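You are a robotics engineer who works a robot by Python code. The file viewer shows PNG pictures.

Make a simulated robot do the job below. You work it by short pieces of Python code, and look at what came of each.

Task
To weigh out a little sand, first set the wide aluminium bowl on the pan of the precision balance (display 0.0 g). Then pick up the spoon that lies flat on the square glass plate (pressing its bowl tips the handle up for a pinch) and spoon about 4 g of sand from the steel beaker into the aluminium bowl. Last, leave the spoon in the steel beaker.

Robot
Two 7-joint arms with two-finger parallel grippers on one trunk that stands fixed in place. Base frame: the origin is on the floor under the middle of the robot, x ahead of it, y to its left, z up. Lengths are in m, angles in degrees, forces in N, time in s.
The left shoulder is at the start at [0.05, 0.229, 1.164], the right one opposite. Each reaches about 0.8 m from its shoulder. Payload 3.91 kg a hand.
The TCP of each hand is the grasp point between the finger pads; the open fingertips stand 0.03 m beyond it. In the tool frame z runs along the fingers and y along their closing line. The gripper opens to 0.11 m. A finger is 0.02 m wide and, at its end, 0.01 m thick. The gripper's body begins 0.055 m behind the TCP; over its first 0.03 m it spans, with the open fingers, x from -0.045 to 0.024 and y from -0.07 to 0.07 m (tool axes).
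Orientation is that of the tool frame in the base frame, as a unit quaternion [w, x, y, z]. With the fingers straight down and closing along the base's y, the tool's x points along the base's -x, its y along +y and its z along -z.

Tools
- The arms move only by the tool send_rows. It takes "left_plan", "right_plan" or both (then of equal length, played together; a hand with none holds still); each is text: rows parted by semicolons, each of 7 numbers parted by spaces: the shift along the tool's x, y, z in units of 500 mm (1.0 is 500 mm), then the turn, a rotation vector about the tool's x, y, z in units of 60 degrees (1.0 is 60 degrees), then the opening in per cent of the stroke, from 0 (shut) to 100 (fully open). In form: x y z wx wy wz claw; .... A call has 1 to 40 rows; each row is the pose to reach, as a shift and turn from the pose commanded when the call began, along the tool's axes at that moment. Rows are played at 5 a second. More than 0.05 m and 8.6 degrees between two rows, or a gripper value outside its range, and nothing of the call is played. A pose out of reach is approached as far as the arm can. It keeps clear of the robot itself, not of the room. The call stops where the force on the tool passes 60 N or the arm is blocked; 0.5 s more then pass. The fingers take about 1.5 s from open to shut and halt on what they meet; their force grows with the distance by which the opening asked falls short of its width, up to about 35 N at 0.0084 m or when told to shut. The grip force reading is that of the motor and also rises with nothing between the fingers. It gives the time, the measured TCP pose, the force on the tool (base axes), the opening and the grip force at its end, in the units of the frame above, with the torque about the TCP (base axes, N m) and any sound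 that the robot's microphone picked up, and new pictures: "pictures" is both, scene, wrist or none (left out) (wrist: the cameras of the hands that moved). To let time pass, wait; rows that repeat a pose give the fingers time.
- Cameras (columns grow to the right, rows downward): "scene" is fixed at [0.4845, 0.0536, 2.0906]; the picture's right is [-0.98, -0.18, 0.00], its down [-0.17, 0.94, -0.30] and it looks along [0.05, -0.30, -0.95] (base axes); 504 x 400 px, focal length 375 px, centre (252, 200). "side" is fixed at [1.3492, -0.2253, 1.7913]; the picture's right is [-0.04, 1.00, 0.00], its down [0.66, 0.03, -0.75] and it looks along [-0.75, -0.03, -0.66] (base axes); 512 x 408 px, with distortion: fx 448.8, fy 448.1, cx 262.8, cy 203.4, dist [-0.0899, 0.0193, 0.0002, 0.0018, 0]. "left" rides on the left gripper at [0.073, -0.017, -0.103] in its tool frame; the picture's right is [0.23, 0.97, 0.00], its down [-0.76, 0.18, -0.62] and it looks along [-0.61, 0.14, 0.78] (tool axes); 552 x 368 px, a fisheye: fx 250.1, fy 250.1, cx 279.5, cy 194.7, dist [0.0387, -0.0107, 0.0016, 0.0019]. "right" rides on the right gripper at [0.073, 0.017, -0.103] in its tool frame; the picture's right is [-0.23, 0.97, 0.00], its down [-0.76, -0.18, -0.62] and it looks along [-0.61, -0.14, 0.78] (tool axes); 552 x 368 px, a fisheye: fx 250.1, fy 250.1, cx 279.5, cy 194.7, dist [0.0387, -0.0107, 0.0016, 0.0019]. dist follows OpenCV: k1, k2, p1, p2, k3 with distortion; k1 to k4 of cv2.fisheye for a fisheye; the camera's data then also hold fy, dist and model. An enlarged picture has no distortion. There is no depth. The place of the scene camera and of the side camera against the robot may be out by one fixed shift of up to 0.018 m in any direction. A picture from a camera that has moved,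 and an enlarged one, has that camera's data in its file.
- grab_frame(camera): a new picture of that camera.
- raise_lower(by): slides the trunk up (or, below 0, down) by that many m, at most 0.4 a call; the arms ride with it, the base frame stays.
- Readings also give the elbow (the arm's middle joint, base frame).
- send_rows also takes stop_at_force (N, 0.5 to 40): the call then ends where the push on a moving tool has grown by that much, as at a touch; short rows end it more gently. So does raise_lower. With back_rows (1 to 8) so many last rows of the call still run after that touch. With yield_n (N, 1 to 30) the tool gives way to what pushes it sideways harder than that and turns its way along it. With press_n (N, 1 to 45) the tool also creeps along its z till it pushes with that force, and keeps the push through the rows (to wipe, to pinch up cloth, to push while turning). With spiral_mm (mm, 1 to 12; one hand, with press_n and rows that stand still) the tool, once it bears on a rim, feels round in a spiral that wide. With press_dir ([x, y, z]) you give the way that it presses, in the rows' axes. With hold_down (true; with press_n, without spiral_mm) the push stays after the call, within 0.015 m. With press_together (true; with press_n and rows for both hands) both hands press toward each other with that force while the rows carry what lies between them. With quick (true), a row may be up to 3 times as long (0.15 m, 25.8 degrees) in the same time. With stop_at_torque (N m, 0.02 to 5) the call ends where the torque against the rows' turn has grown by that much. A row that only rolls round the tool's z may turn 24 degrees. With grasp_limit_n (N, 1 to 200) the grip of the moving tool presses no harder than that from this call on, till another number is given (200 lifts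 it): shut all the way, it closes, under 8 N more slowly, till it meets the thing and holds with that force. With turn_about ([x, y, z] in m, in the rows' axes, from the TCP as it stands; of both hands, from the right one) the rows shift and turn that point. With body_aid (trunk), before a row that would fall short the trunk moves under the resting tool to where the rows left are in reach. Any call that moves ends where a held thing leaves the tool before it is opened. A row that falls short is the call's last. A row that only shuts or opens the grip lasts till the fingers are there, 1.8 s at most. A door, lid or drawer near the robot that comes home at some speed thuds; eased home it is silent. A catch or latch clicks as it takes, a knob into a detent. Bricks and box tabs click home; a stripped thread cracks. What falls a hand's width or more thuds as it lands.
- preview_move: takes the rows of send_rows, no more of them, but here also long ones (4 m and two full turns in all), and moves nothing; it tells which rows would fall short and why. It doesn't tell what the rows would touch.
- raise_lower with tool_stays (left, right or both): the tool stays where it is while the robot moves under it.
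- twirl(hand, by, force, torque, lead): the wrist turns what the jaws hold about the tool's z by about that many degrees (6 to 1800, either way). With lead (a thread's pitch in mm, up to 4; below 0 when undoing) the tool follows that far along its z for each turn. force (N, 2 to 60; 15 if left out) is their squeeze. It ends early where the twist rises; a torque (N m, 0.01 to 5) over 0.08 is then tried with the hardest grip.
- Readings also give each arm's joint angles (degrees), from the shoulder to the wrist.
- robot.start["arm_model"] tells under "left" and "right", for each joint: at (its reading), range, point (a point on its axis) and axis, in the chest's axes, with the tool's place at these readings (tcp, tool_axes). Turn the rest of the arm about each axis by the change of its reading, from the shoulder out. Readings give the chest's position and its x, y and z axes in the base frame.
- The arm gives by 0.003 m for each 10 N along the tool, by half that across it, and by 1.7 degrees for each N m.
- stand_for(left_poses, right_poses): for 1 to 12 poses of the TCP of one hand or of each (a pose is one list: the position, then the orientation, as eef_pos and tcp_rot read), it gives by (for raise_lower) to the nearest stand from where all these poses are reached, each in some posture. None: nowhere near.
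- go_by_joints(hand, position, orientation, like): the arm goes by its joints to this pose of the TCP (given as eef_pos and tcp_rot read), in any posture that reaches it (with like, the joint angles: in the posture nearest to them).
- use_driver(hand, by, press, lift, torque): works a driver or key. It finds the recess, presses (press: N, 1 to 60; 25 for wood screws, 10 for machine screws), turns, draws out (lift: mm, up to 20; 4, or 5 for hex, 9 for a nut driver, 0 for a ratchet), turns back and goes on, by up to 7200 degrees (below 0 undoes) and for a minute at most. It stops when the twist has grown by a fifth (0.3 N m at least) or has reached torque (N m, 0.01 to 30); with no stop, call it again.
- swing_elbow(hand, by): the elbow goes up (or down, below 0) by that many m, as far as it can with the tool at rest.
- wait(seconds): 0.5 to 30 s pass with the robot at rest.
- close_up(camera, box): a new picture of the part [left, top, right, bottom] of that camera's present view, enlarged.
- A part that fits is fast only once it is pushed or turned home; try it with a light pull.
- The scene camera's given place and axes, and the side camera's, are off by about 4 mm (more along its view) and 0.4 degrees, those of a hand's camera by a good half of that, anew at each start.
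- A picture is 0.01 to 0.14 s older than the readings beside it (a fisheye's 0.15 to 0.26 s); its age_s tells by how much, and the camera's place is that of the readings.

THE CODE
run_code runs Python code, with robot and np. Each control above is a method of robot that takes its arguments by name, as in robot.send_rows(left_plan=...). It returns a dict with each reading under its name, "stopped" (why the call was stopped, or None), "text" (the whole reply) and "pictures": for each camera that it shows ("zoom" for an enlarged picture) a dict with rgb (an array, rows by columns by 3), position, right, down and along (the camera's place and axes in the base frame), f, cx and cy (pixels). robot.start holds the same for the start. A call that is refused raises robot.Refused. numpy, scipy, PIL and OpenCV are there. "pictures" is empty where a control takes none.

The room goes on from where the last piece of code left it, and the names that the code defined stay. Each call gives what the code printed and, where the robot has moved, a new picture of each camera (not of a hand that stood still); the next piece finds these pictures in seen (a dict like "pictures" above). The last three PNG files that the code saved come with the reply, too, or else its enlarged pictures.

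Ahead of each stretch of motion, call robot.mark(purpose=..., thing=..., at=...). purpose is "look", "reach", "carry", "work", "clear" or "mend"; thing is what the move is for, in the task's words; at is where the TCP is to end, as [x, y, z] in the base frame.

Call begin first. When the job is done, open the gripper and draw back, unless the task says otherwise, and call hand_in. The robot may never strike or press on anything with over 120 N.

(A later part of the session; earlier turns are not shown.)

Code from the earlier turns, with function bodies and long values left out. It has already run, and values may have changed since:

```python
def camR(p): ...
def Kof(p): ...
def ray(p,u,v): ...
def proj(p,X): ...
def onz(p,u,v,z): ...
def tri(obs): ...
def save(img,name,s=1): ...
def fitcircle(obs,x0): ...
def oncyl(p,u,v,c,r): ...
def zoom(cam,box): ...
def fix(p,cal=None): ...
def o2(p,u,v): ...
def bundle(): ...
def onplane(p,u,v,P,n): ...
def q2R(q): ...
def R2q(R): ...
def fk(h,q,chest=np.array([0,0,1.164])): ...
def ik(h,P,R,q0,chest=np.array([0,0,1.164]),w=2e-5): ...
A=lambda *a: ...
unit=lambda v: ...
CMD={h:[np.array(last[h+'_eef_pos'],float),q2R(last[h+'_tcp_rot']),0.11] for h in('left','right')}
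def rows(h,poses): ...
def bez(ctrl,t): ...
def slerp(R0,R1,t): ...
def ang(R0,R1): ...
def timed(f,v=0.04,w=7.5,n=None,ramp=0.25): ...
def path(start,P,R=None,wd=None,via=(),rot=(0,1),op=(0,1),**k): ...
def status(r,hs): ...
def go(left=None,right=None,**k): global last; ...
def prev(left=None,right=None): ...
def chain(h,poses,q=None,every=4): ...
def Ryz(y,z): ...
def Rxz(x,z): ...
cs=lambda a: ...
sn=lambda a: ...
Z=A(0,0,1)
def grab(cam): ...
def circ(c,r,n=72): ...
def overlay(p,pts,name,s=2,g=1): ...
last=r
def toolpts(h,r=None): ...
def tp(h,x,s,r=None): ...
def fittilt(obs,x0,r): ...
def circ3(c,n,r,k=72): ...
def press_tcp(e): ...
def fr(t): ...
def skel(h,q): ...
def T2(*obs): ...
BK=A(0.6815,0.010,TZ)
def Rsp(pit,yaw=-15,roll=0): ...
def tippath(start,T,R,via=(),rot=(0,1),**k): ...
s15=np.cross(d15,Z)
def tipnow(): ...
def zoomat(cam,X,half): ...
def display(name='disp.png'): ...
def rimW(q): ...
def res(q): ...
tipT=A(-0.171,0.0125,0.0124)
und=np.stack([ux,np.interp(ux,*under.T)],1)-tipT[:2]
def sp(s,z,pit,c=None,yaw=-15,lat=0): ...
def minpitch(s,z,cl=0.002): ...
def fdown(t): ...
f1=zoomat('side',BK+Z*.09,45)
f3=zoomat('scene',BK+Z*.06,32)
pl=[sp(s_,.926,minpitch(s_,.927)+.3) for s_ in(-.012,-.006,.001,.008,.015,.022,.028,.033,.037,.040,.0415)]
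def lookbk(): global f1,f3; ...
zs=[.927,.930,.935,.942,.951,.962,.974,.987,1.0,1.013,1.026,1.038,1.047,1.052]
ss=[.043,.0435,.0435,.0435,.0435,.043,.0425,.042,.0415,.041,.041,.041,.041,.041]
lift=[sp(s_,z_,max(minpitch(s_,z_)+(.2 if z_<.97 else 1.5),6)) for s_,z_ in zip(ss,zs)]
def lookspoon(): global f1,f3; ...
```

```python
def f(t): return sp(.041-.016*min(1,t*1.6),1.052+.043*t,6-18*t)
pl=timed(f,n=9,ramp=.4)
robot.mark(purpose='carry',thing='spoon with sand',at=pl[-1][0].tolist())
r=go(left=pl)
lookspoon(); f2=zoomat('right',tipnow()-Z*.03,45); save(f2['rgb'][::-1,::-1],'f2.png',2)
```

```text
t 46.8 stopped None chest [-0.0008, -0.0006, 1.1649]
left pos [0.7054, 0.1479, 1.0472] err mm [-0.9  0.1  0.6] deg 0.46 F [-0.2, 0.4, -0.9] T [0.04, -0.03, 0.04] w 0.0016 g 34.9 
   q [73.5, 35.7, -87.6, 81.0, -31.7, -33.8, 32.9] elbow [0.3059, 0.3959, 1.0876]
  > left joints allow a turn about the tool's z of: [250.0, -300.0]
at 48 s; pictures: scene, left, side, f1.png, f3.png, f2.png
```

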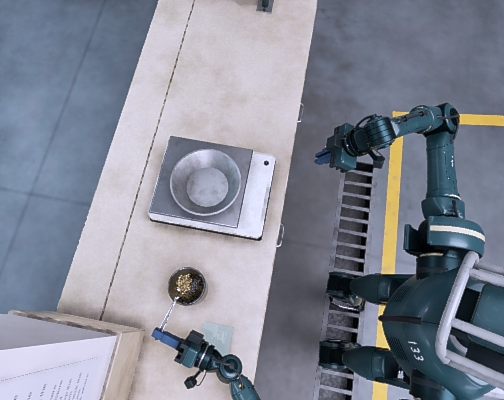

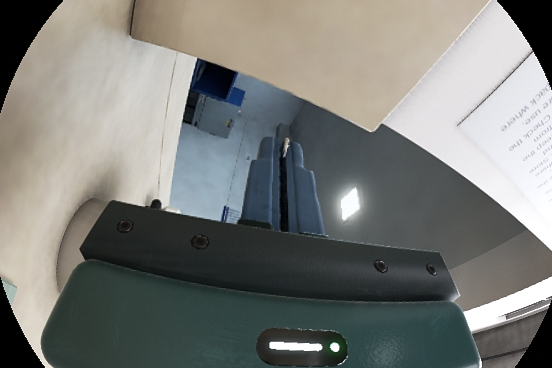

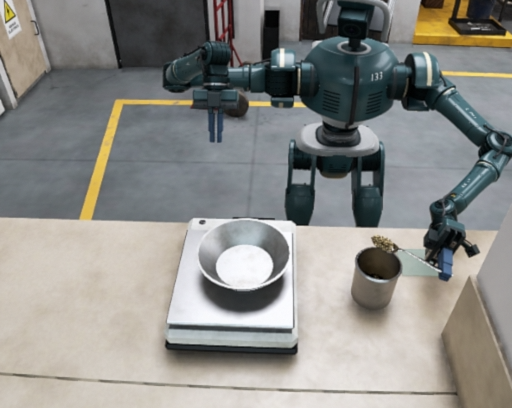

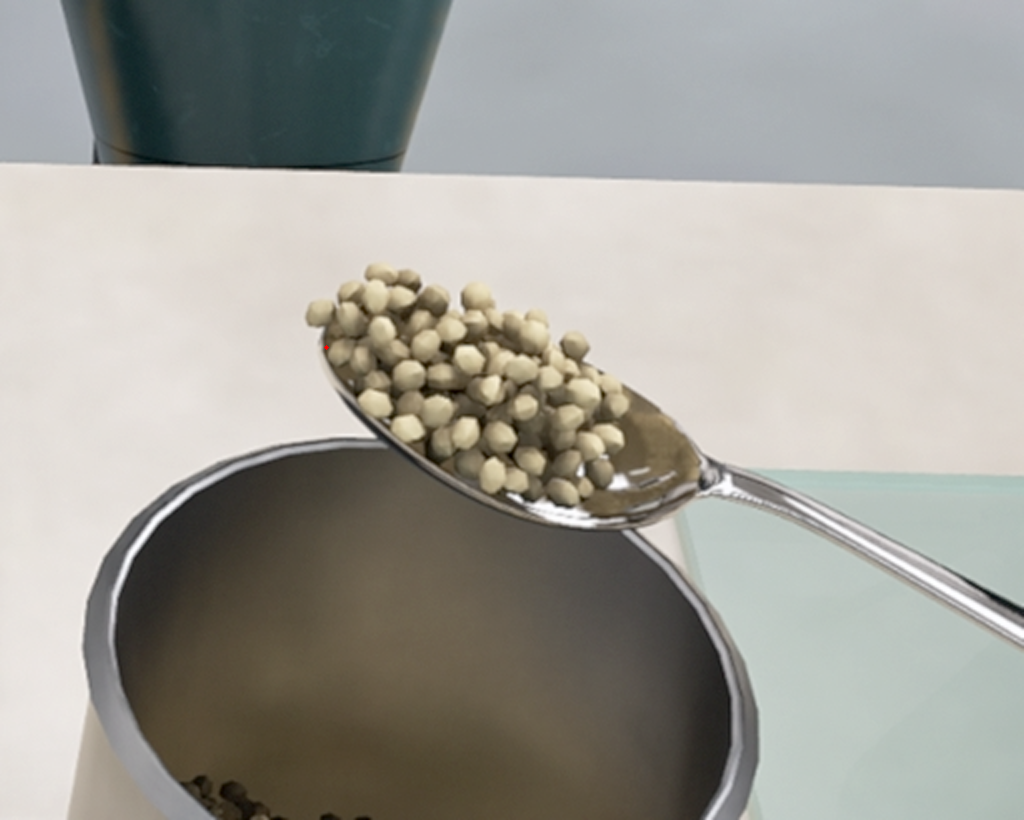

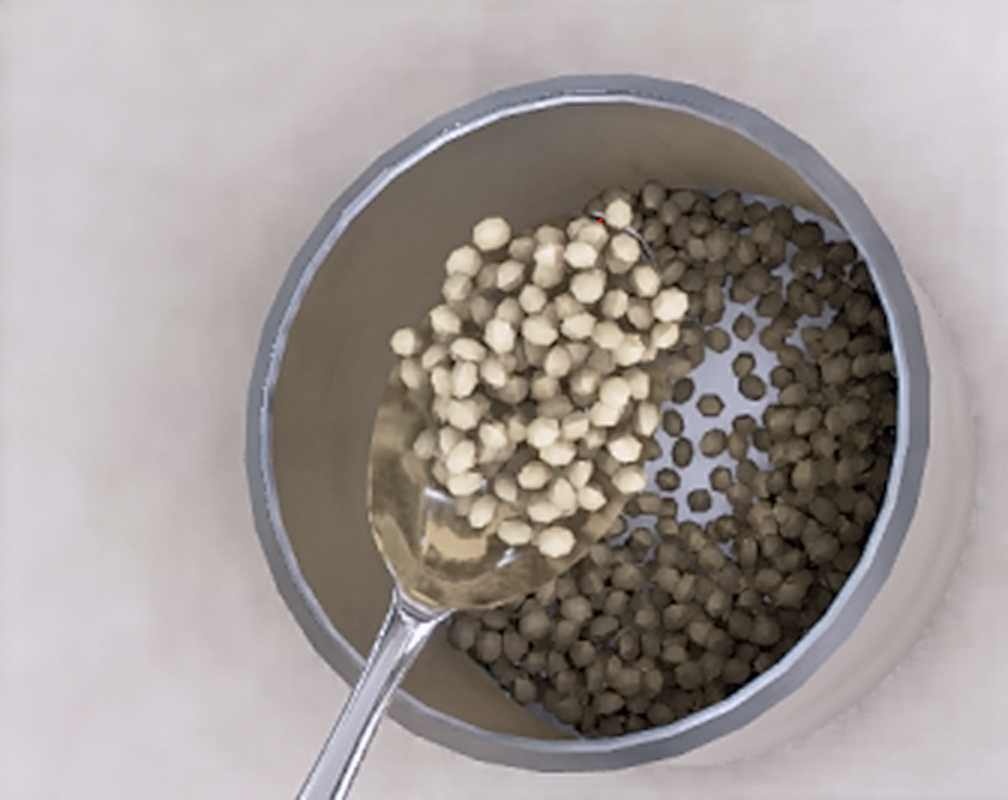

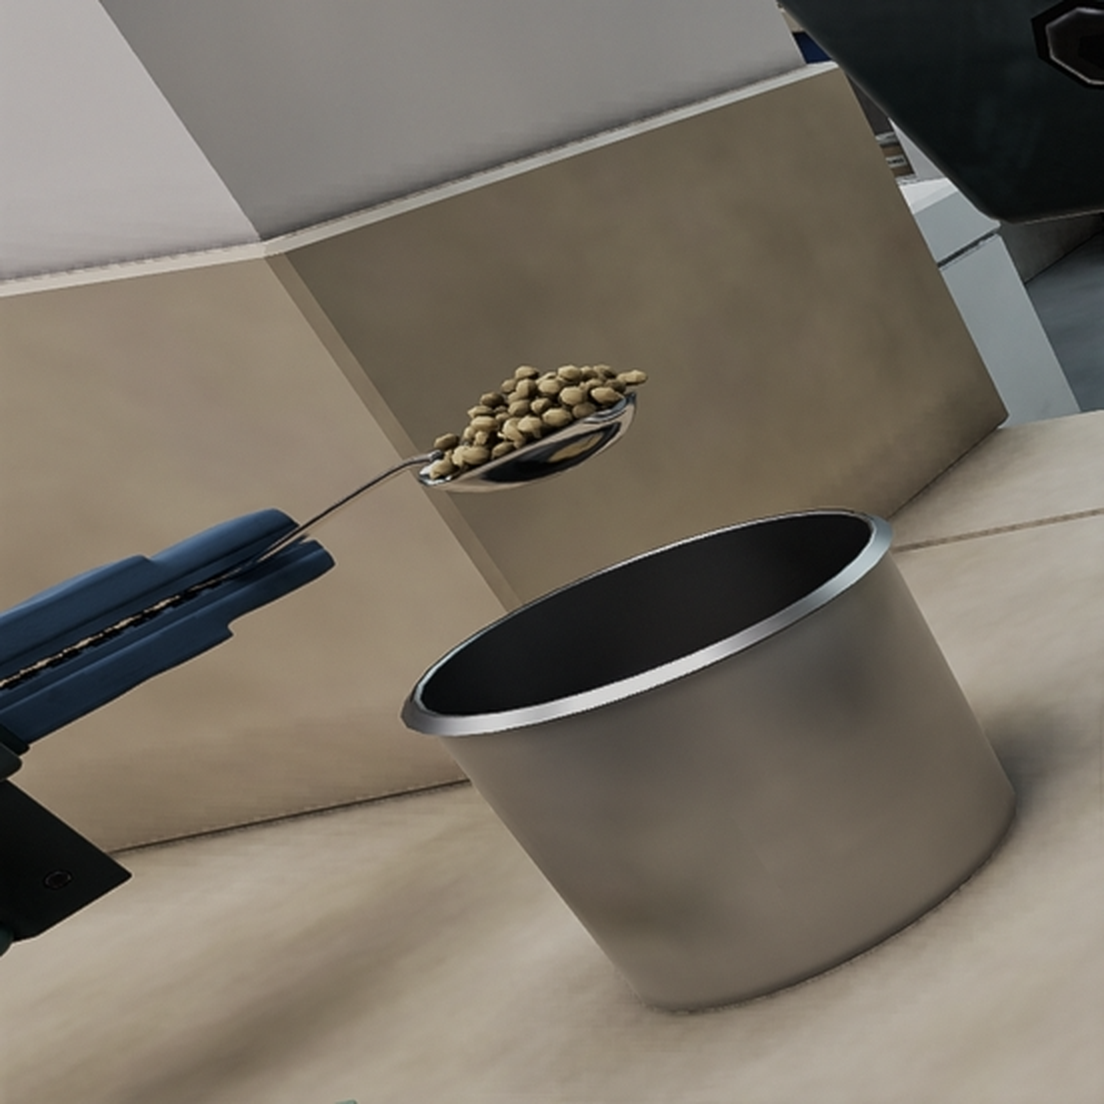

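```python
BW=A(0.690,-0.290,1.0675)
s1=zoom('scene',[160,138,250,222]); overlay(s1,circ(BW,.1045,36)+circ(BW-Z*.0465,.064,24),'g2.png')
gx=lambda a,b,n:np.linspace(a,b,n)
HB=np.array([[x,y,z] for x in gx(-.026,.026,5) for y in gx(-.065,.065,11) for z in gx(-.115,-.052,6)]+[[x,y,z] for x in(-.046,) for y in gx(-.02,.02,3) for z in gx(-.1,-.055,4)]+[[x,y,z] for x in(-.01,.01) for y in(-.016,.016) for z in gx(-.05,.03,9)])
SPP=np.c_[und+tipT[:2],np.full(len(und),tipT[2])][::4]
def dcyl(X,c,r,top): return np.hypot(np.maximum(np.linalg.norm(X[:,:2]-c[:2],axis=1)-r,0),np.maximum(X[:,2]-top,0)).min()
def dbowl(X):
    rr=np.linalg.norm(X[:,:2]-BW[:2],axis=1); pr_=np.r_[gx(0,.064,30),gx(.064,.099,30),gx(.099,.105,4)]; pz=np.r_[np.full(30,1.021),gx(1.021,1.068,30),np.full(4,1.068)]
    d=np.hypot(rr[:,None]-pr_,X[:,2:3]-pz).min(1); below=(rr<.105)&(X[:,2]<np.interp(rr,pr_,pz)); return np.where(below,-d,d).min()
def clear(pl):
    for P,R,_ in pl:
        H=P+HB@R.T; Sx=P+SPP@R.T
        print('tip',P+R@tipT,'pit %.0f hand-beaker %.3f hand-bowl %.3f spoon-beaker %.3f spoon-bowl %.3f'%(np.degrees(np.arcsin(R[2,0])),dcyl(H,BK,.053,1.029),dcyl(H,BW,.105,1.068),dcyl(Sx,BK,.053,1.029),dbowl(Sx)))
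DP=A(0.683,-0.292,0)
T0=CMD['left'][0]+CMD['left'][1]@tipT; T1=A(DP[0],DP[1],1.085)
def f(t):
    T=bez([T0,T0+A(0,-.01,.07),A(.68,-.17,1.17),T1+A(0,0,.075),T1],t)
    pit=np.interp(t,[0,.3,.7,1],[-12,-7,-7,8]); R=Rsp(pit,-15,-3); return T-R@tipT,R,0.0
pl=timed(f,v=0.026,w=3.5,ramp=.35); clear(pl)
prev(left=pl+[sp(0,1.055,20,DP),sp(0,1.04,35,DP),sp(0,1.035,50,DP),sp(0,1.035,65,DP),sp(0,1.035,80,DP)])
clear([sp(0,1.068,14,DP),sp(0,1.055,20,DP),sp(0,1.045,25,DP),sp(0,1.04,30,DP),sp(0,1.035,50,DP)])
```

```text
tip [ 0.675  -0.0144  1.0964] pit -12 hand-beaker 0.058 hand-bowl 0.301 spoon-beaker 0.045 spoon-bowl 0.173
tip [ 0.675  -0.0153  1.1007] pit -12 hand-beaker 0.058 hand-bowl 0.301 spoon-beaker 0.049 spoon-bowl 0.173
tip [ 0.6751 -0.0178  1.1075] pit -11 hand-beaker 0.059 hand-bowl 0.299 spoon-beaker 0.055 spoon-bowl 0.172
tip [ 0.6752 -0.0232  1.1163] pit -11 hand-beaker 0.057 hand-bowl 0.294 spoon-beaker 0.063 spoon-bowl 0.169
tip [ 0.6755 -0.0327  1.126 ] pit -10 hand-beaker 0.049 hand-bowl 0.285 spoon-beaker 0.070 spoon-bowl 0.163
tip [ 0.6759 -0.047   1.1355] pit -9 hand-beaker 0.037 hand-bowl 0.272 spoon-beaker 0.077 spoon-bowl 0.153
tip [ 0.6765 -0.0662  1.1437] pit -8 hand-beaker 0.025 hand-bowl 0.255 spoon-beaker 0.083 spoon-bowl 0.140
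tip [ 0.6772 -0.0899  1.1501] pit -7 hand-beaker 0.023 hand-bowl 0.233 spoon-beaker 0.088 spoon-bowl 0.125
tip [ 0.678  -0.1152  1.1542] pit -7 hand-beaker 0.024 hand-bowl 0.209 spoon-beaker 0.092 spoon-bowl 0.109
tip [ 0.6788 -0.1408  1.1561] pit -7 hand-beaker 0.022 hand-bowl 0.184 spoon-beaker 0.094 spoon-bowl 0.093
tip [ 0.6795 -0.1665  1.1561] pit -7 hand-beaker 0.021 hand-bowl 0.159 spoon-beaker 0.094 spoon-bowl 0.081
tip [ 0.6803 -0.1921  1.1541] pit -7 hand-beaker 0.019 hand-bowl 0.134 spoon-beaker 0.093 spoon-bowl 0.070
tip [ 0.681  -0.2174  1.1499] pit -7 hand-beaker 0.015 hand-bowl 0.109 spoon-beaker 0.095 spoon-bowl 0.064
tip [ 0.6817 -0.2417  1.1429] pit -6 hand-beaker 0.012 hand-bowl 0.085 spoon-beaker 0.101 spoon-bowl 0.058
tip [ 0.6822 -0.2611  1.1339] pit -3 hand-beaker 0.021 hand-bowl 0.068 spoon-beaker 0.112 spoon-bowl 0.058
tip [ 0.6826 -0.2747  1.124 ] pit -0 hand-beaker 0.028 hand-bowl 0.056 spoon-beaker 0.119 spoon-bowl 0.051
tip [ 0.6828 -0.2834  1.1139] pit 2 hand-beaker 0.032 hand-bowl 0.048 spoon-beaker 0.123 spoon-bowl 0.044
tip [ 0.6829 -0.2884  1.1045] pit 4 hand-beaker 0.034 hand-bowl 0.043 spoon-beaker 0.124 spoon-bowl 0.037
tip [ 0.683  -0.2908  1.0964] pit 6 hand-beaker 0.034 hand-bowl 0.040 spoon-beaker 0.124 spoon-bowl 0.032
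tip [ 0.683  -0.2918  1.0902] pit 7 hand-beaker 0.033 hand-bowl 0.039 spoon-beaker 0.123 spoon-bowl 0.028
tip [ 0.683  -0.292   1.0863] pit 8 hand-beaker 0.032 hand-bowl 0.039 spoon-beaker 0.122 spoon-bowl 0.025
tip [ 0.683 -0.292  1.085] pit 8 hand-beaker 0.032 hand-bowl 0.039 spoon-beaker 0.122 spoon-bowl 0.025
[27] left hand would fall short: row 27 (row 27: joint 2 at its end (1 is at the shoulder); short by 0.046 m and 16.0 degrees; no clear posture reaches the last pose from here; with body_aid the robot looks for a place from which the rows are in reach)
tip [ 0.683 -0.292  1.068] pit 14 hand-beaker 0.028 hand-bowl 0.039 spoon-beaker 0.123 spoon-bowl 0.019
tip [ 0.683 -0.292  1.055] pit 20 hand-beaker 0.030 hand-bowl 0.038 spoon-beaker 0.127 spoon-bowl 0.016
tip [ 0.683 -0.292  1.045] pit 25 hand-beaker 0.035 hand-bowl 0.036 spoon-beaker 0.131 spoon-bowl 0.016
tip [ 0.683 -0.292  1.04 ] pit 30 hand-beaker 0.047 hand-bowl 0.036 spoon-beaker 0.139 spoon-bowl 0.016
tip [ 0.683 -0.292  1.035] pit 50 hand-beaker 0.104 hand-bowl 0.045 spoon-beaker 0.185 spoon-bowl 0.013
at 51 s; pictures: scene, side, g2.png
```

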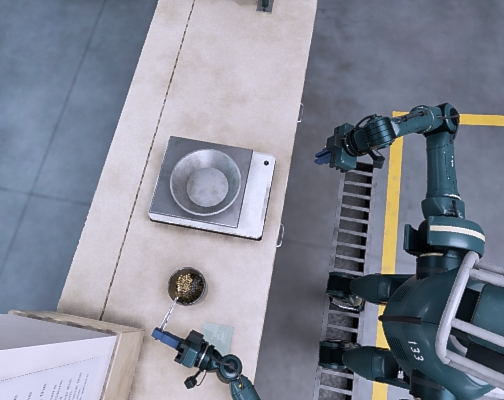

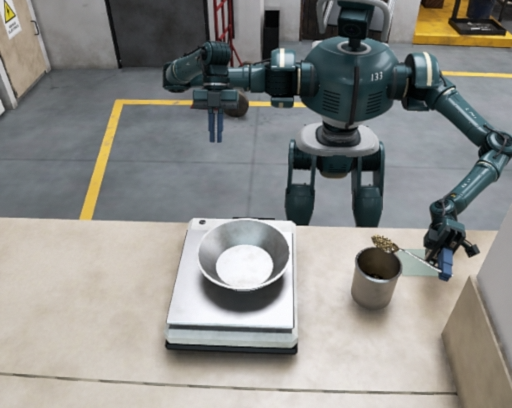

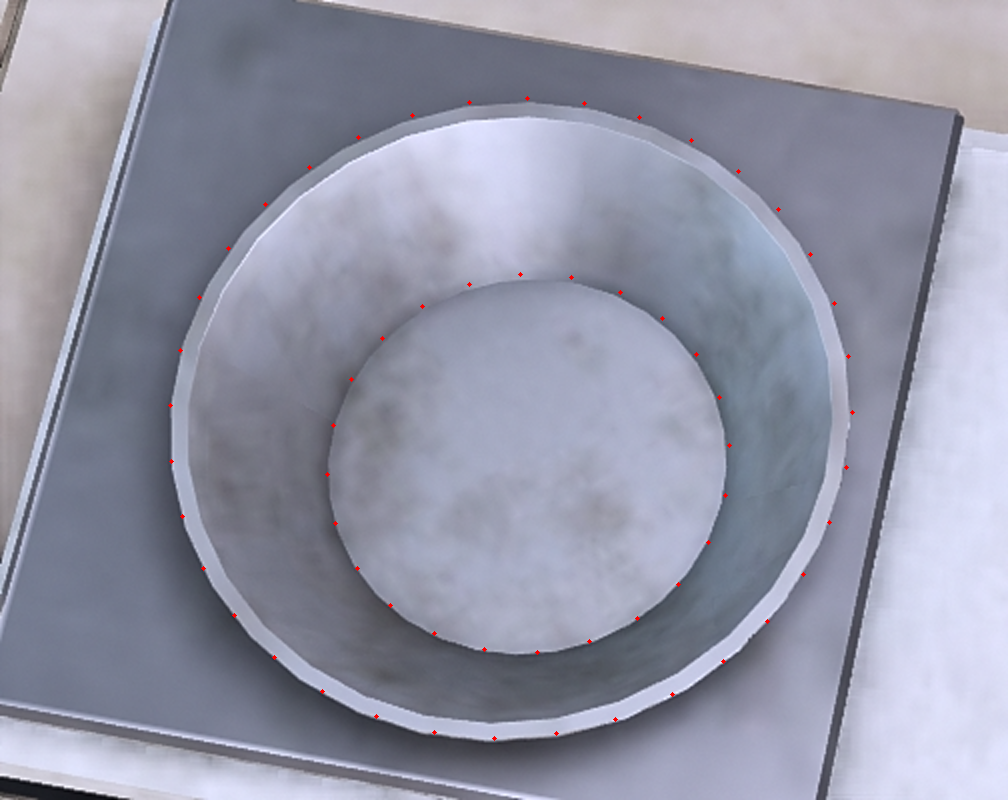

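```python
def f(t):
    T=bez([T0,T0+A(0,-.01,.07),A(.68,-.17,1.18),T1+A(0,0,.09),T1],t)
    pit=np.interp(t,[0,.3,.65,1],[-12,-5,-5,8]); R=Rsp(pit,-15,-3); return T-R@tipT,R,0.0
pl=timed(f,v=0.026,w=3.5,ramp=.35)
print(min(dcyl(P+HB@R.T,BK,.053,1.029) for P,R,_ in pl))
robot.mark(purpose='carry',thing='spoon with sand',at=pl[-1][0].tolist())
r=go(left=pl)
def lookbowl():
    global f1,f3
    f1=zoom('side',[200,215,300,295]); f3=zoom('scene',[166,148,242,212])
    for k,p in dict(f1=f1,f3=f3).items(): overlay(p,[],k+'.png',g=1)
    display()
lookbowl()
```

```text
0.03123544285861913
t 55.4 stopped None chest [0.0003, -0.0002, 1.1624]
left pos [0.7153, -0.1234, 1.0976] err mm [-0.7  0.2  1.8] deg 0.20 F [0.2, -0.2, -0.8] T [0.06, -0.02, 0.01] w 0.0016 g 35.3 
   q [85.7, -8.7, -99.6, 47.7, -12.0, -42.6, 9.1] elbow [0.3496, 0.1613, 1.1349]
  > left joints allow a turn about the tool's z of: [210.0, -200.0]
at 56 s; pictures: scene, left, side, f1.png, f3.png, disp.png
```

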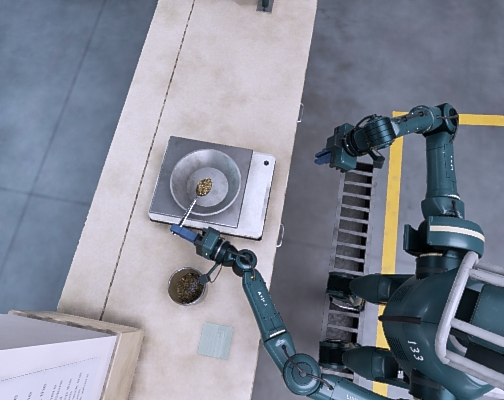

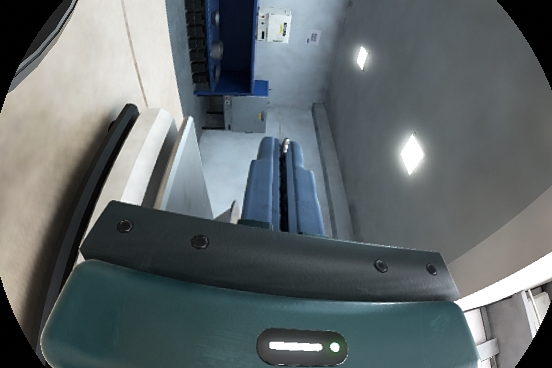

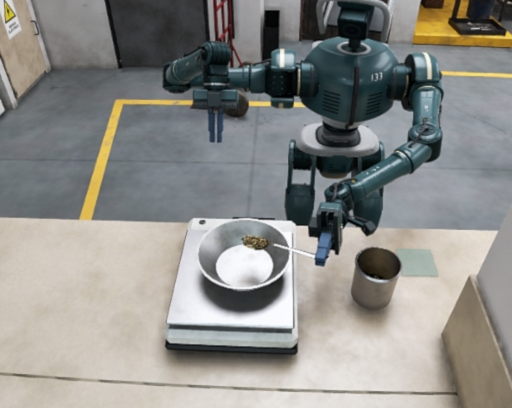

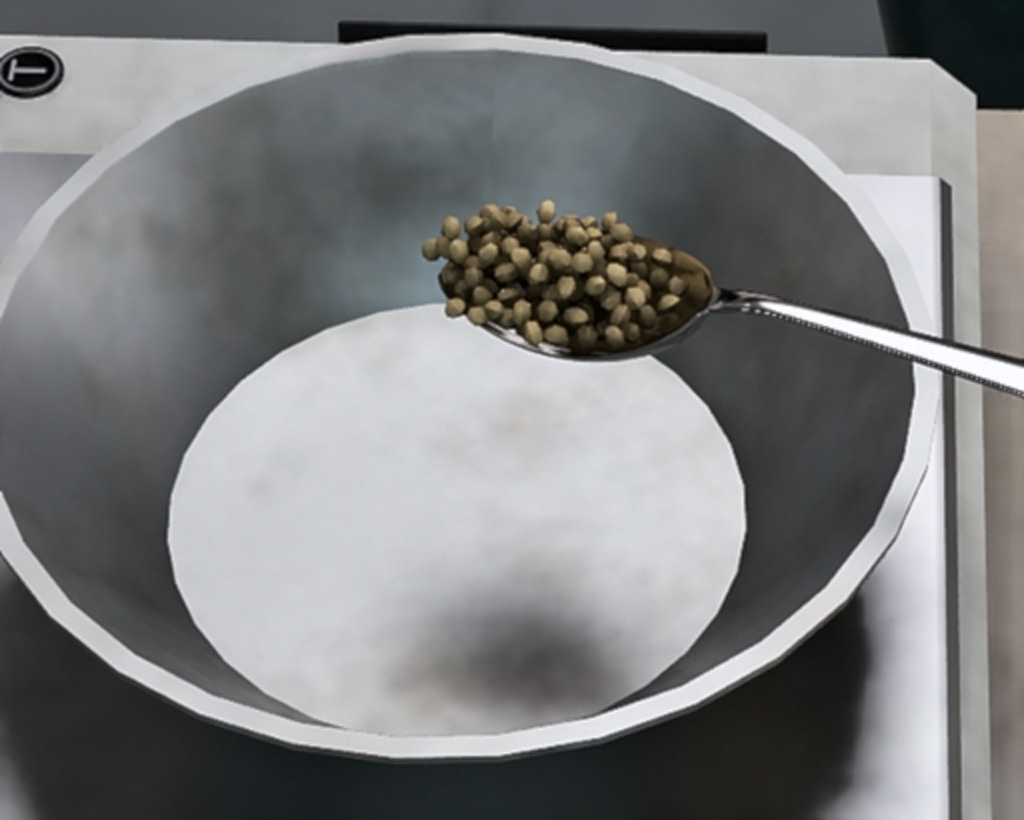

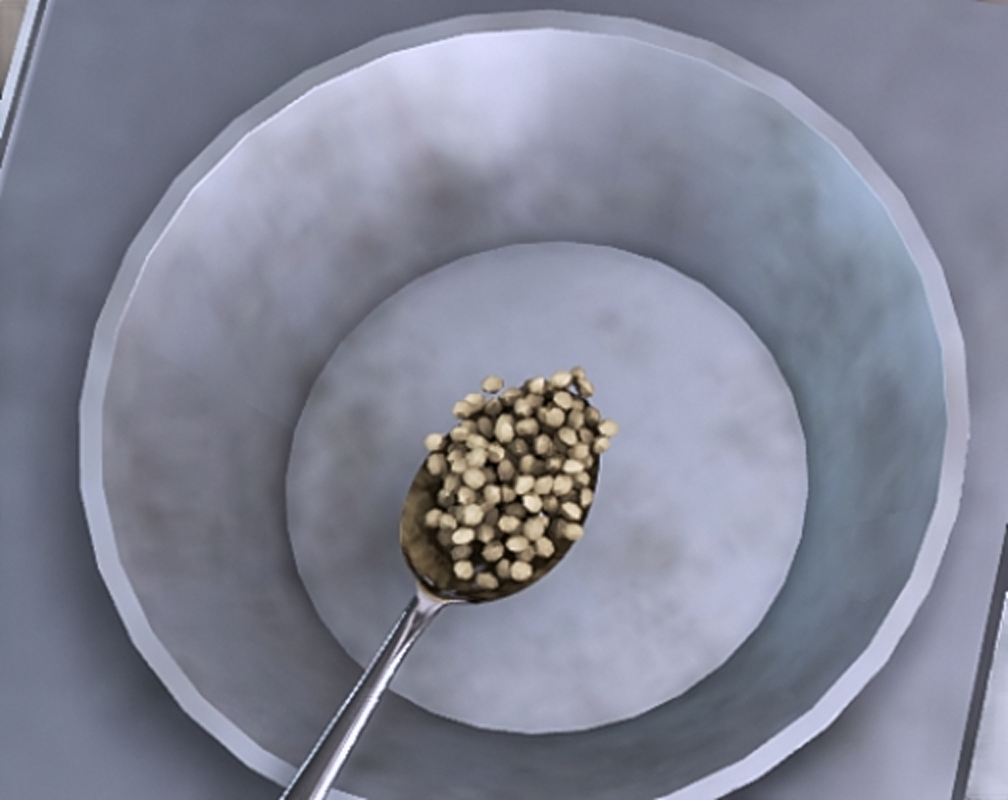

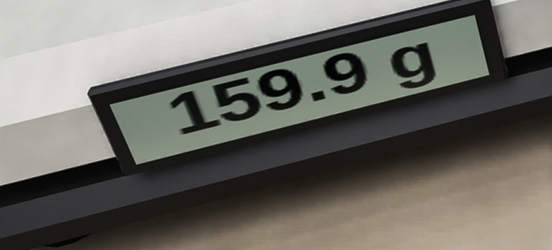

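```python
def dose(pit): return sp(0,float(np.interp(pit,[8,14,20,25,30,40],[1.085,1.068,1.056,1.048,1.044,1.042])),pit,DP)
pl=[dose(p) for p in(9,11,14,17,20,22.5,24,25)]
robot.mark(purpose='work',thing='sand into the aluminium bowl',at=pl[-1][0].tolist())
r=go(left=pl); lookbowl()
```

```text
t 58.3 stopped None chest [0.0003, -0.0002, 1.1624]
left pos [0.7127, -0.1346, 1.109] err mm [-0.5 -0.7  0.6] deg 0.10 F [0.6, -0.1, -0.8] T [0.04, -0.02, 0.0] w 0.0016 g 35.4 
   q [89.2, -10.2, -104.0, 47.2, -7.4, -42.3, -5.7] elbow [0.3528, 0.1555, 1.153]
  > left joints allow a turn about the tool's z of: [190.0, -200.0]
at 59 s; pictures: scene, left, side, f1.png, f3.png, disp.png
```

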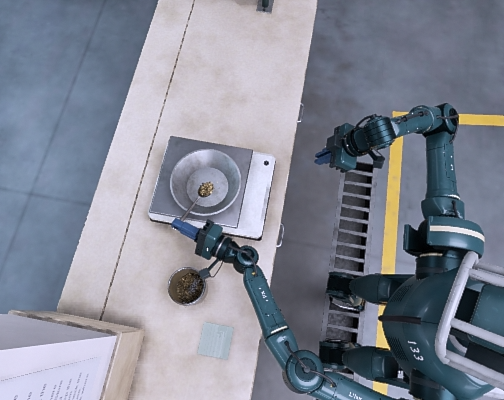

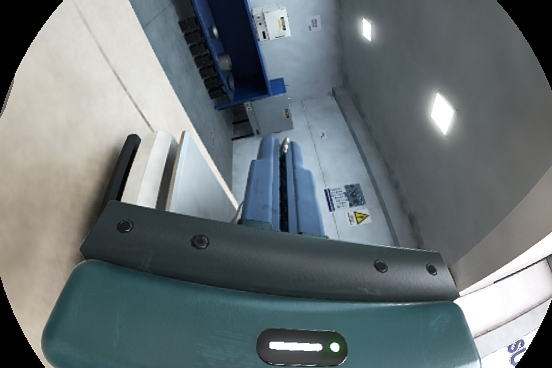

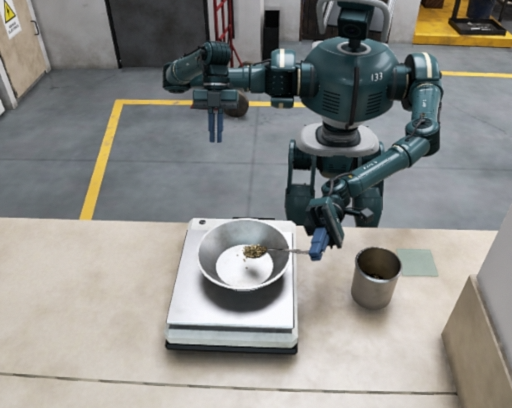

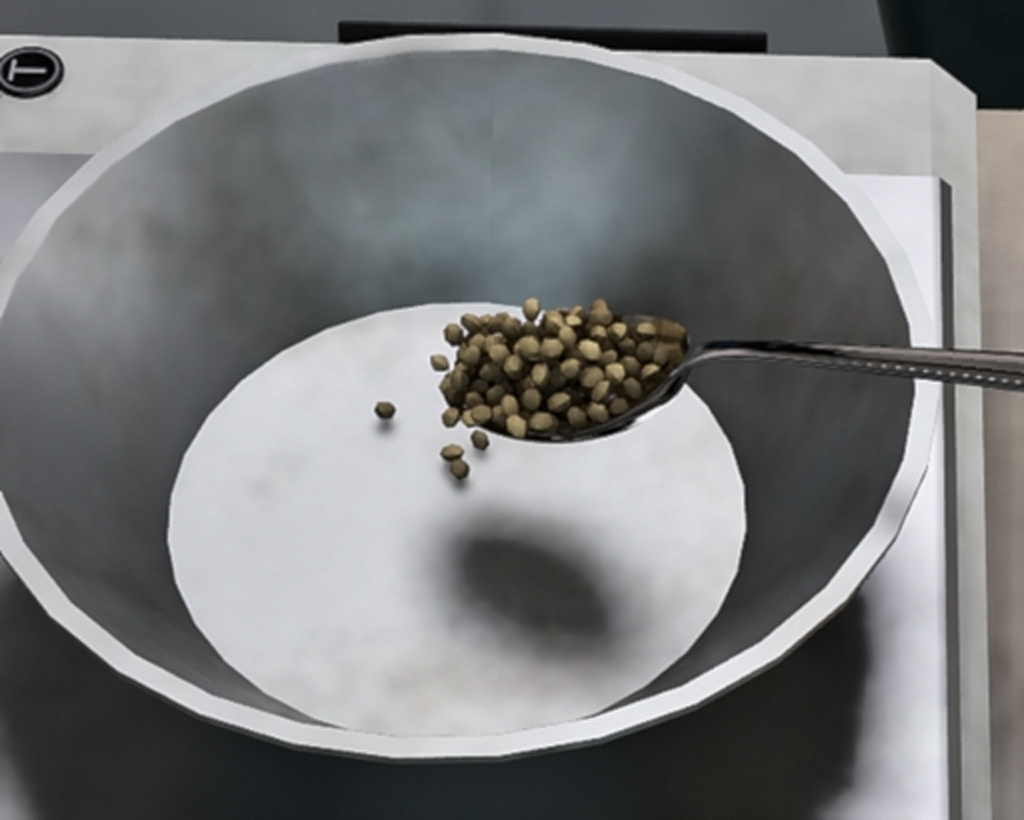

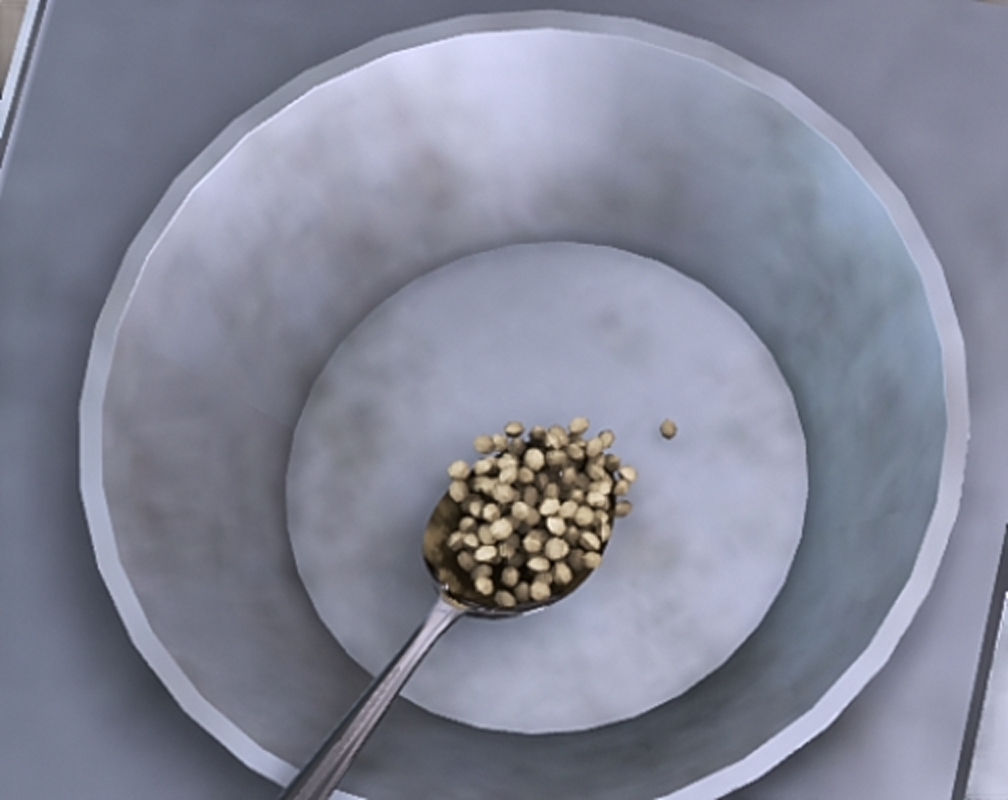

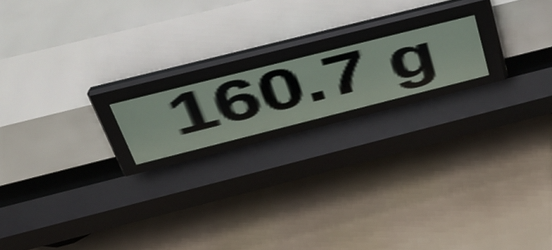

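```python
def dimg(): return zoom('right',[310,35,402,127])['rgb'][::-1,::-1][170:380]
def step(pits):
    a=dimg()
    pl=[dose(p) for p in pits]
    robot.mark(purpose='work',thing='sand into the aluminium bowl',at=pl[-1][0].tolist())
    r=go(left=pl); b=dimg()
    f1=zoom('side',[205,225,285,289]); c=dimg()
    overlay(f1,[],'f1.png'); save(np.vstack([a,b,c]),'disp.png')
step([26,27,27.5])
```

```text
t 62.5 stopped None chest [0.0003, -0.0002, 1.1624]
left pos [0.7121, -0.1363, 1.1139] err mm [-0.4  0.3  0.6] deg 0.09 F [0.5, -0.3, -1.2] T [0.06, -0.02, -0.01] w 0.0016 g 35.0 
   q [90.0, -10.7, -104.6, 46.8, -6.3, -42.1, -8.4] elbow [0.3529, 0.1526, 1.1564]
  > left joints allow a turn about the tool's z of: [190.0, -200.0]
at 63 s; pictures: scene, left, side, f1.png, disp.png
```

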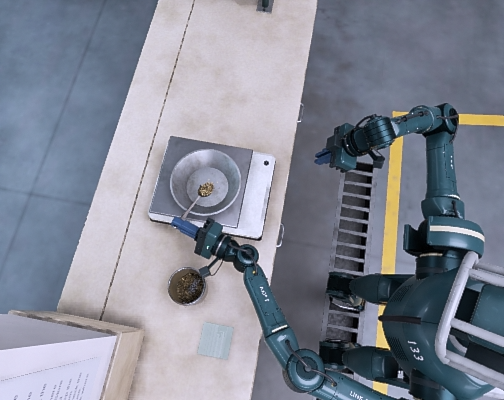

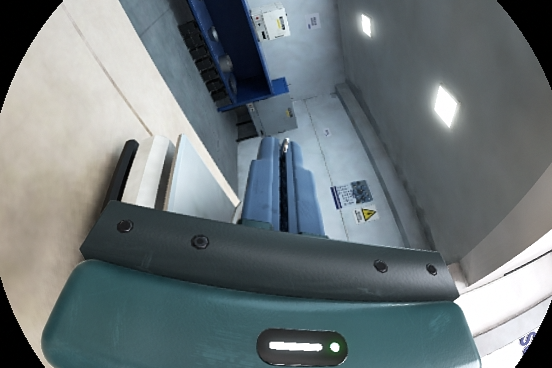

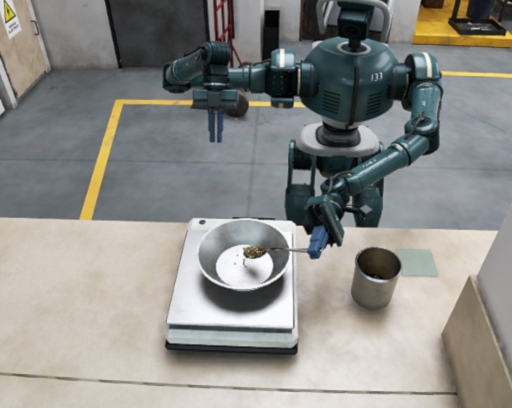

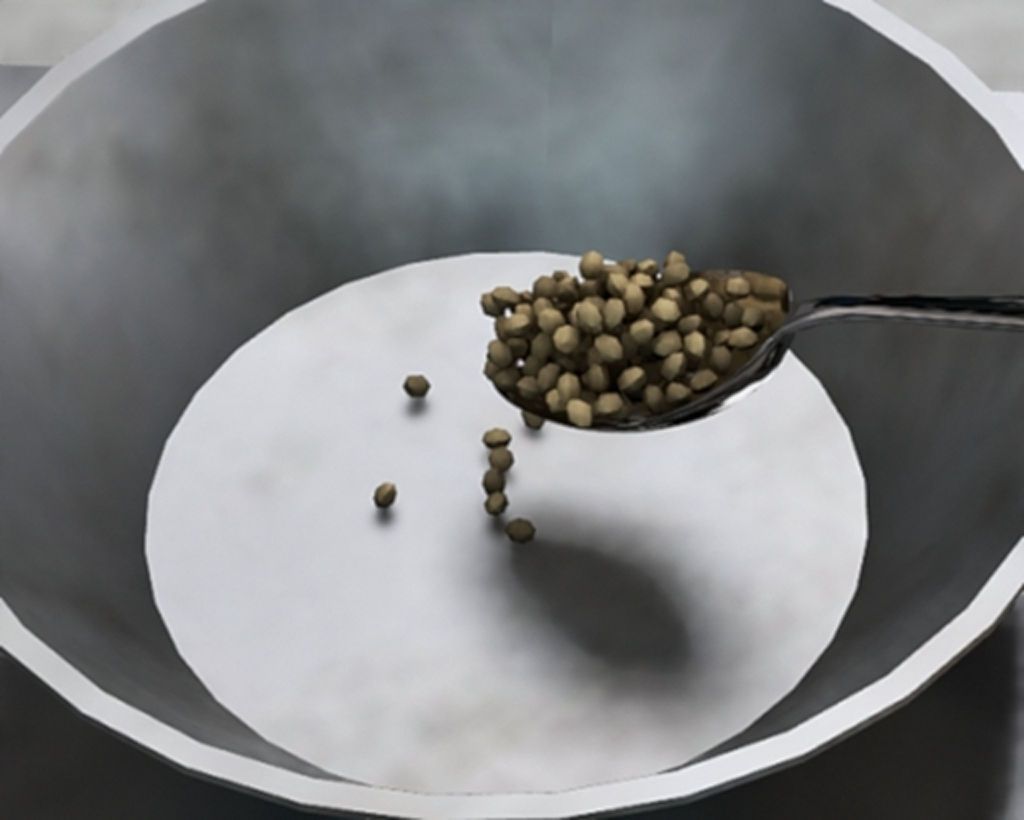

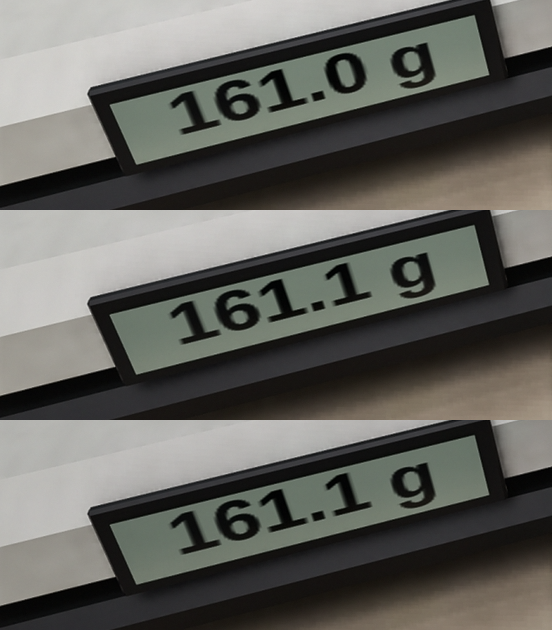

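```python
step([28.5,29.7,30.5])
```

```text
t 65.9 stopped None chest [0.0003, -0.0003, 1.1624]
left pos [0.7096, -0.1415, 1.1201] err mm [-1.9 -1.3  0.7] deg 0.16 F [-0.2, 0.9, 0.3] T [0.07, 0.0, 0.02] w 0.0016 g 35.2 
   q [91.0, -11.4, -105.2, 46.4, -4.5, -41.8, -11.8] elbow [0.3523, 0.149, 1.1627]
  > left joints allow a turn about the tool's z of: [190.0, -200.0]
at 66 s; pictures: scene, left, side, f1.png, disp.png
```

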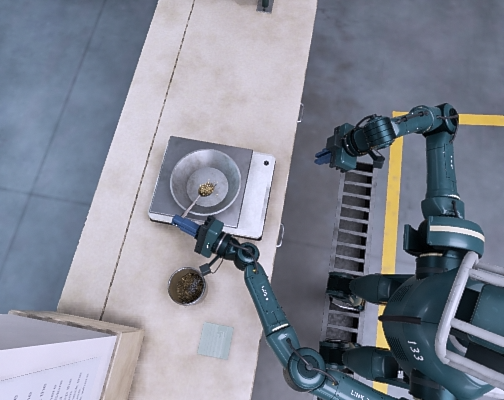

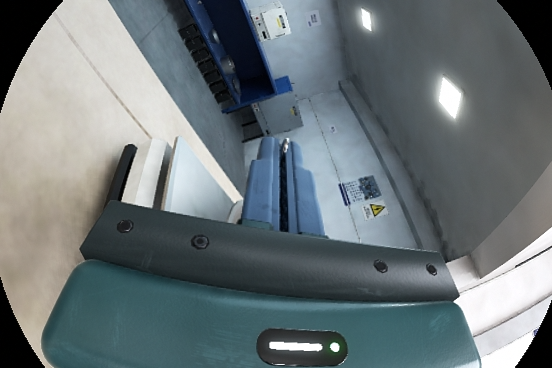

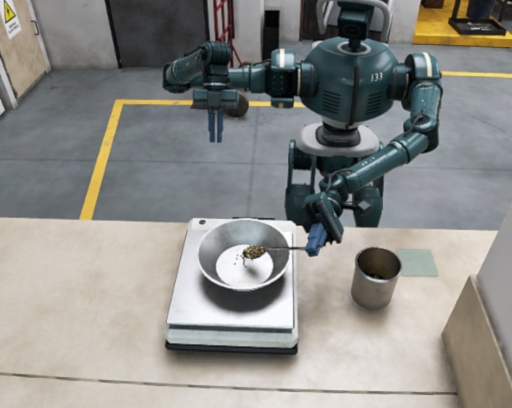

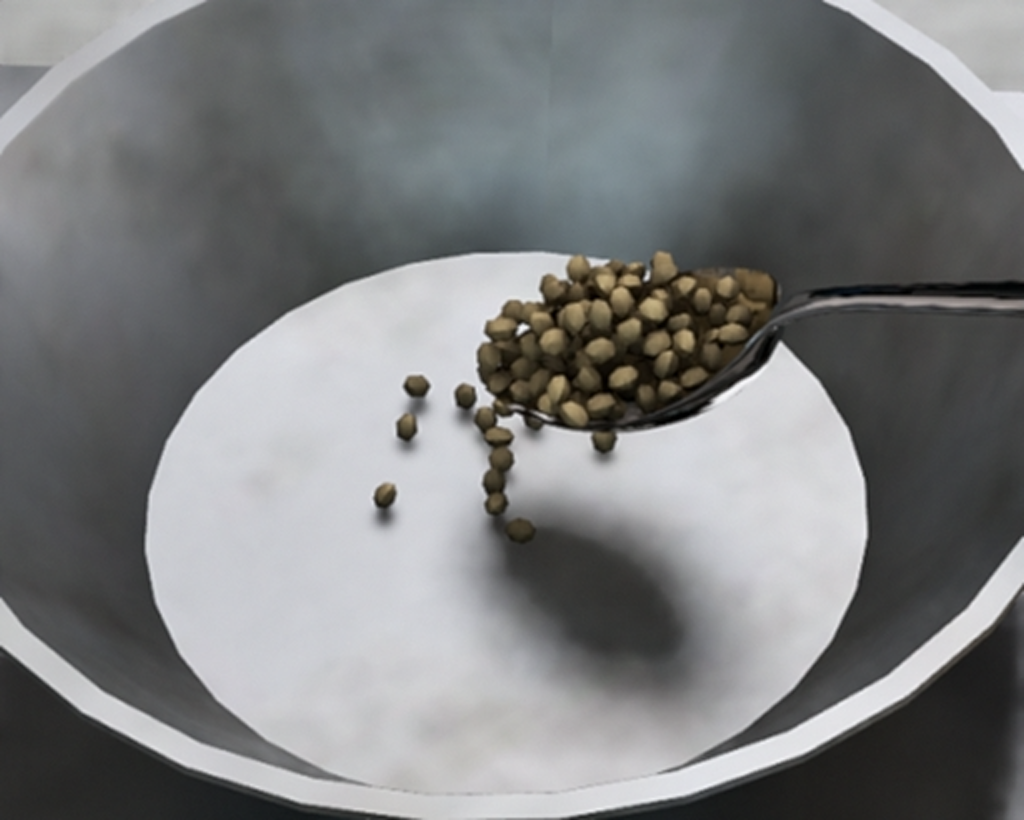

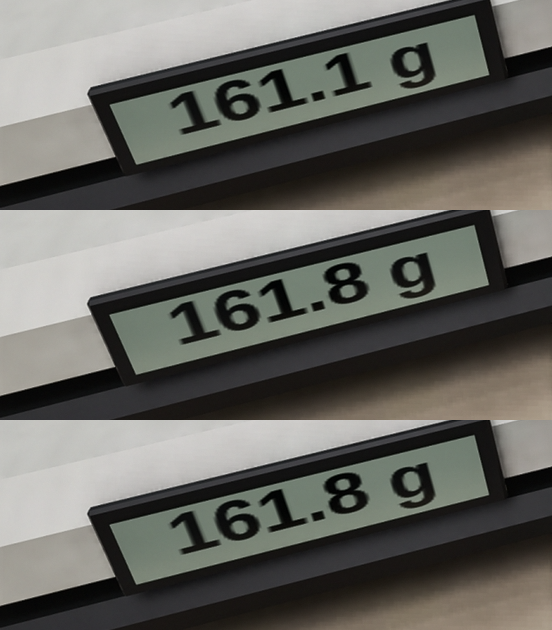

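```python
step([31.4,32.4,33])
```

```text
t 69.4 stopped None chest [0.0004, -0.0002, 1.1624]
left pos [0.7115, -0.1441, 1.1269] err mm [ 0.9 -0.6  1.4] deg 0.33 F [0.5, 0.6, -0.8] T [0.03, -0.01, 0.04] w 0.0016 g 35.8 
   q [91.8, -11.8, -105.6, 46.1, -3.3, -41.6, -14.5] elbow [0.3495, 0.1482, 1.1661]
  > left joints allow a turn about the tool's z of: [180.0, -210.0]
at 70 s; pictures: scene, left, side, f1.png, disp.png
```

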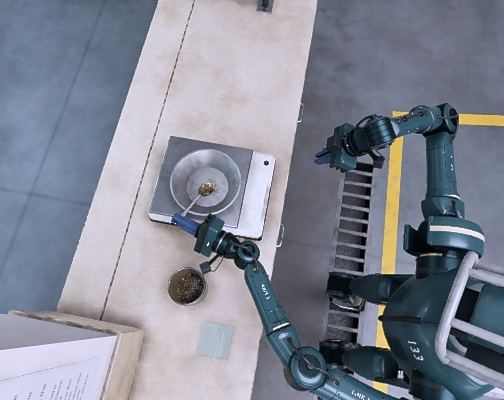

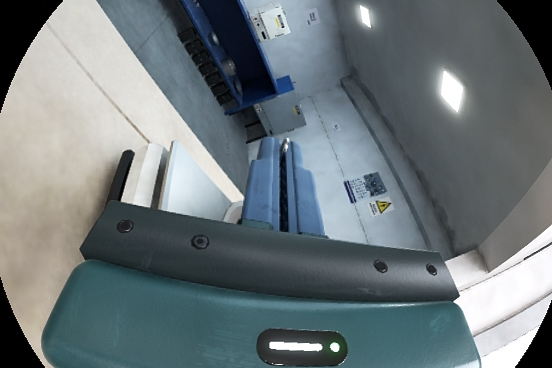

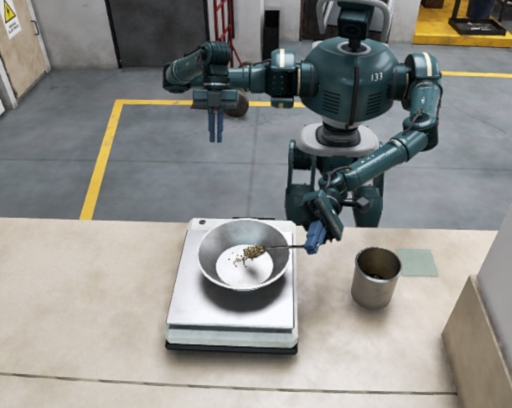

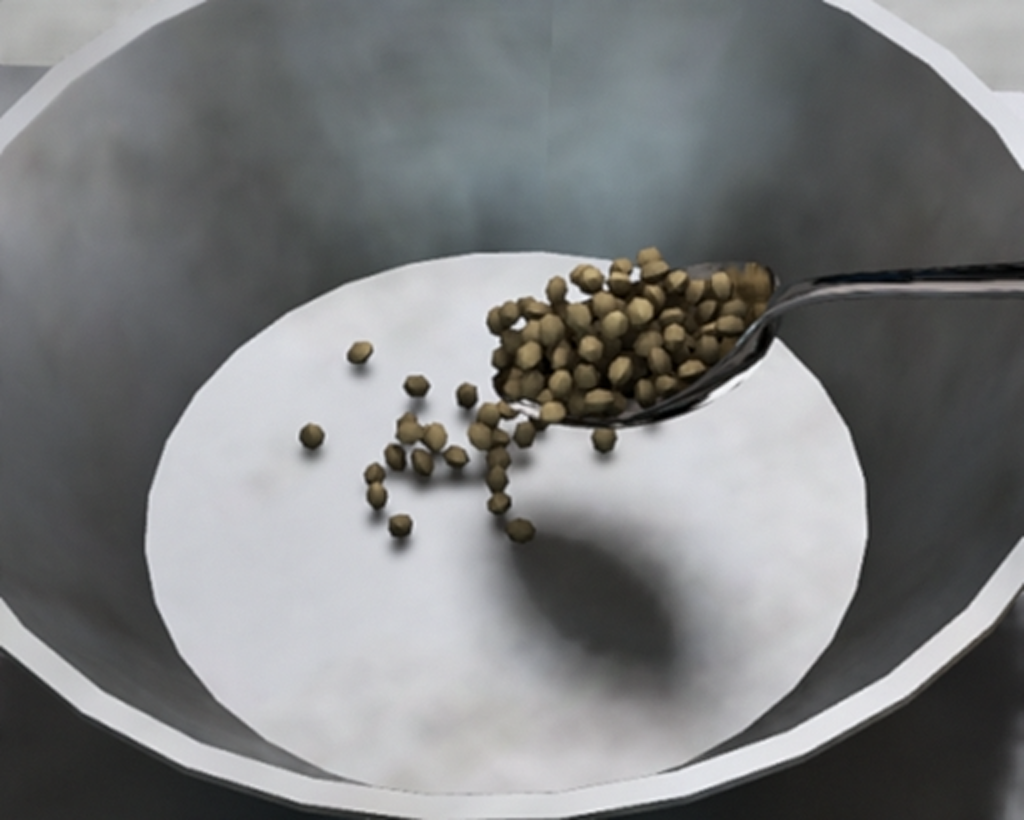

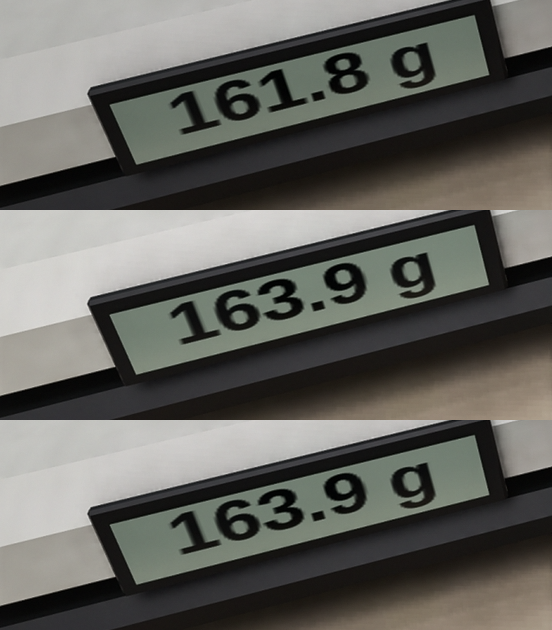

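```python
pl=[sp(0,z,p,DP) for z,p in((1.0445,31.5),(1.048,28),(1.055,23),(1.065,17),(1.078,11),(1.091,5),(1.103,0),(1.111,-3),(1.114,-4))]
robot.mark(purpose='work',thing='spoon with sand',at=pl[-1][0].tolist())
r=go(left=pl); lookbowl()
```

```text
t 71.7 stopped None chest [0.0003, 0.0001, 1.1625]
left pos [0.7152, -0.1247, 1.0885] err mm [-0.4  0.4 -0.5] deg 0.36 F [0.3, 0.3, -1.1] T [0.06, -0.02, 0.03] w 0.0016 g 35.3 
   q [82.4, -9.3, -94.9, 46.3, -15.9, -42.5, 18.7] elbow [0.3503, 0.1615, 1.1238]
  > left joints allow a turn about the tool's z of: [220.0, -190.0]
at 73 s; pictures: scene, left, side, f1.png, f3.png, disp.png
```

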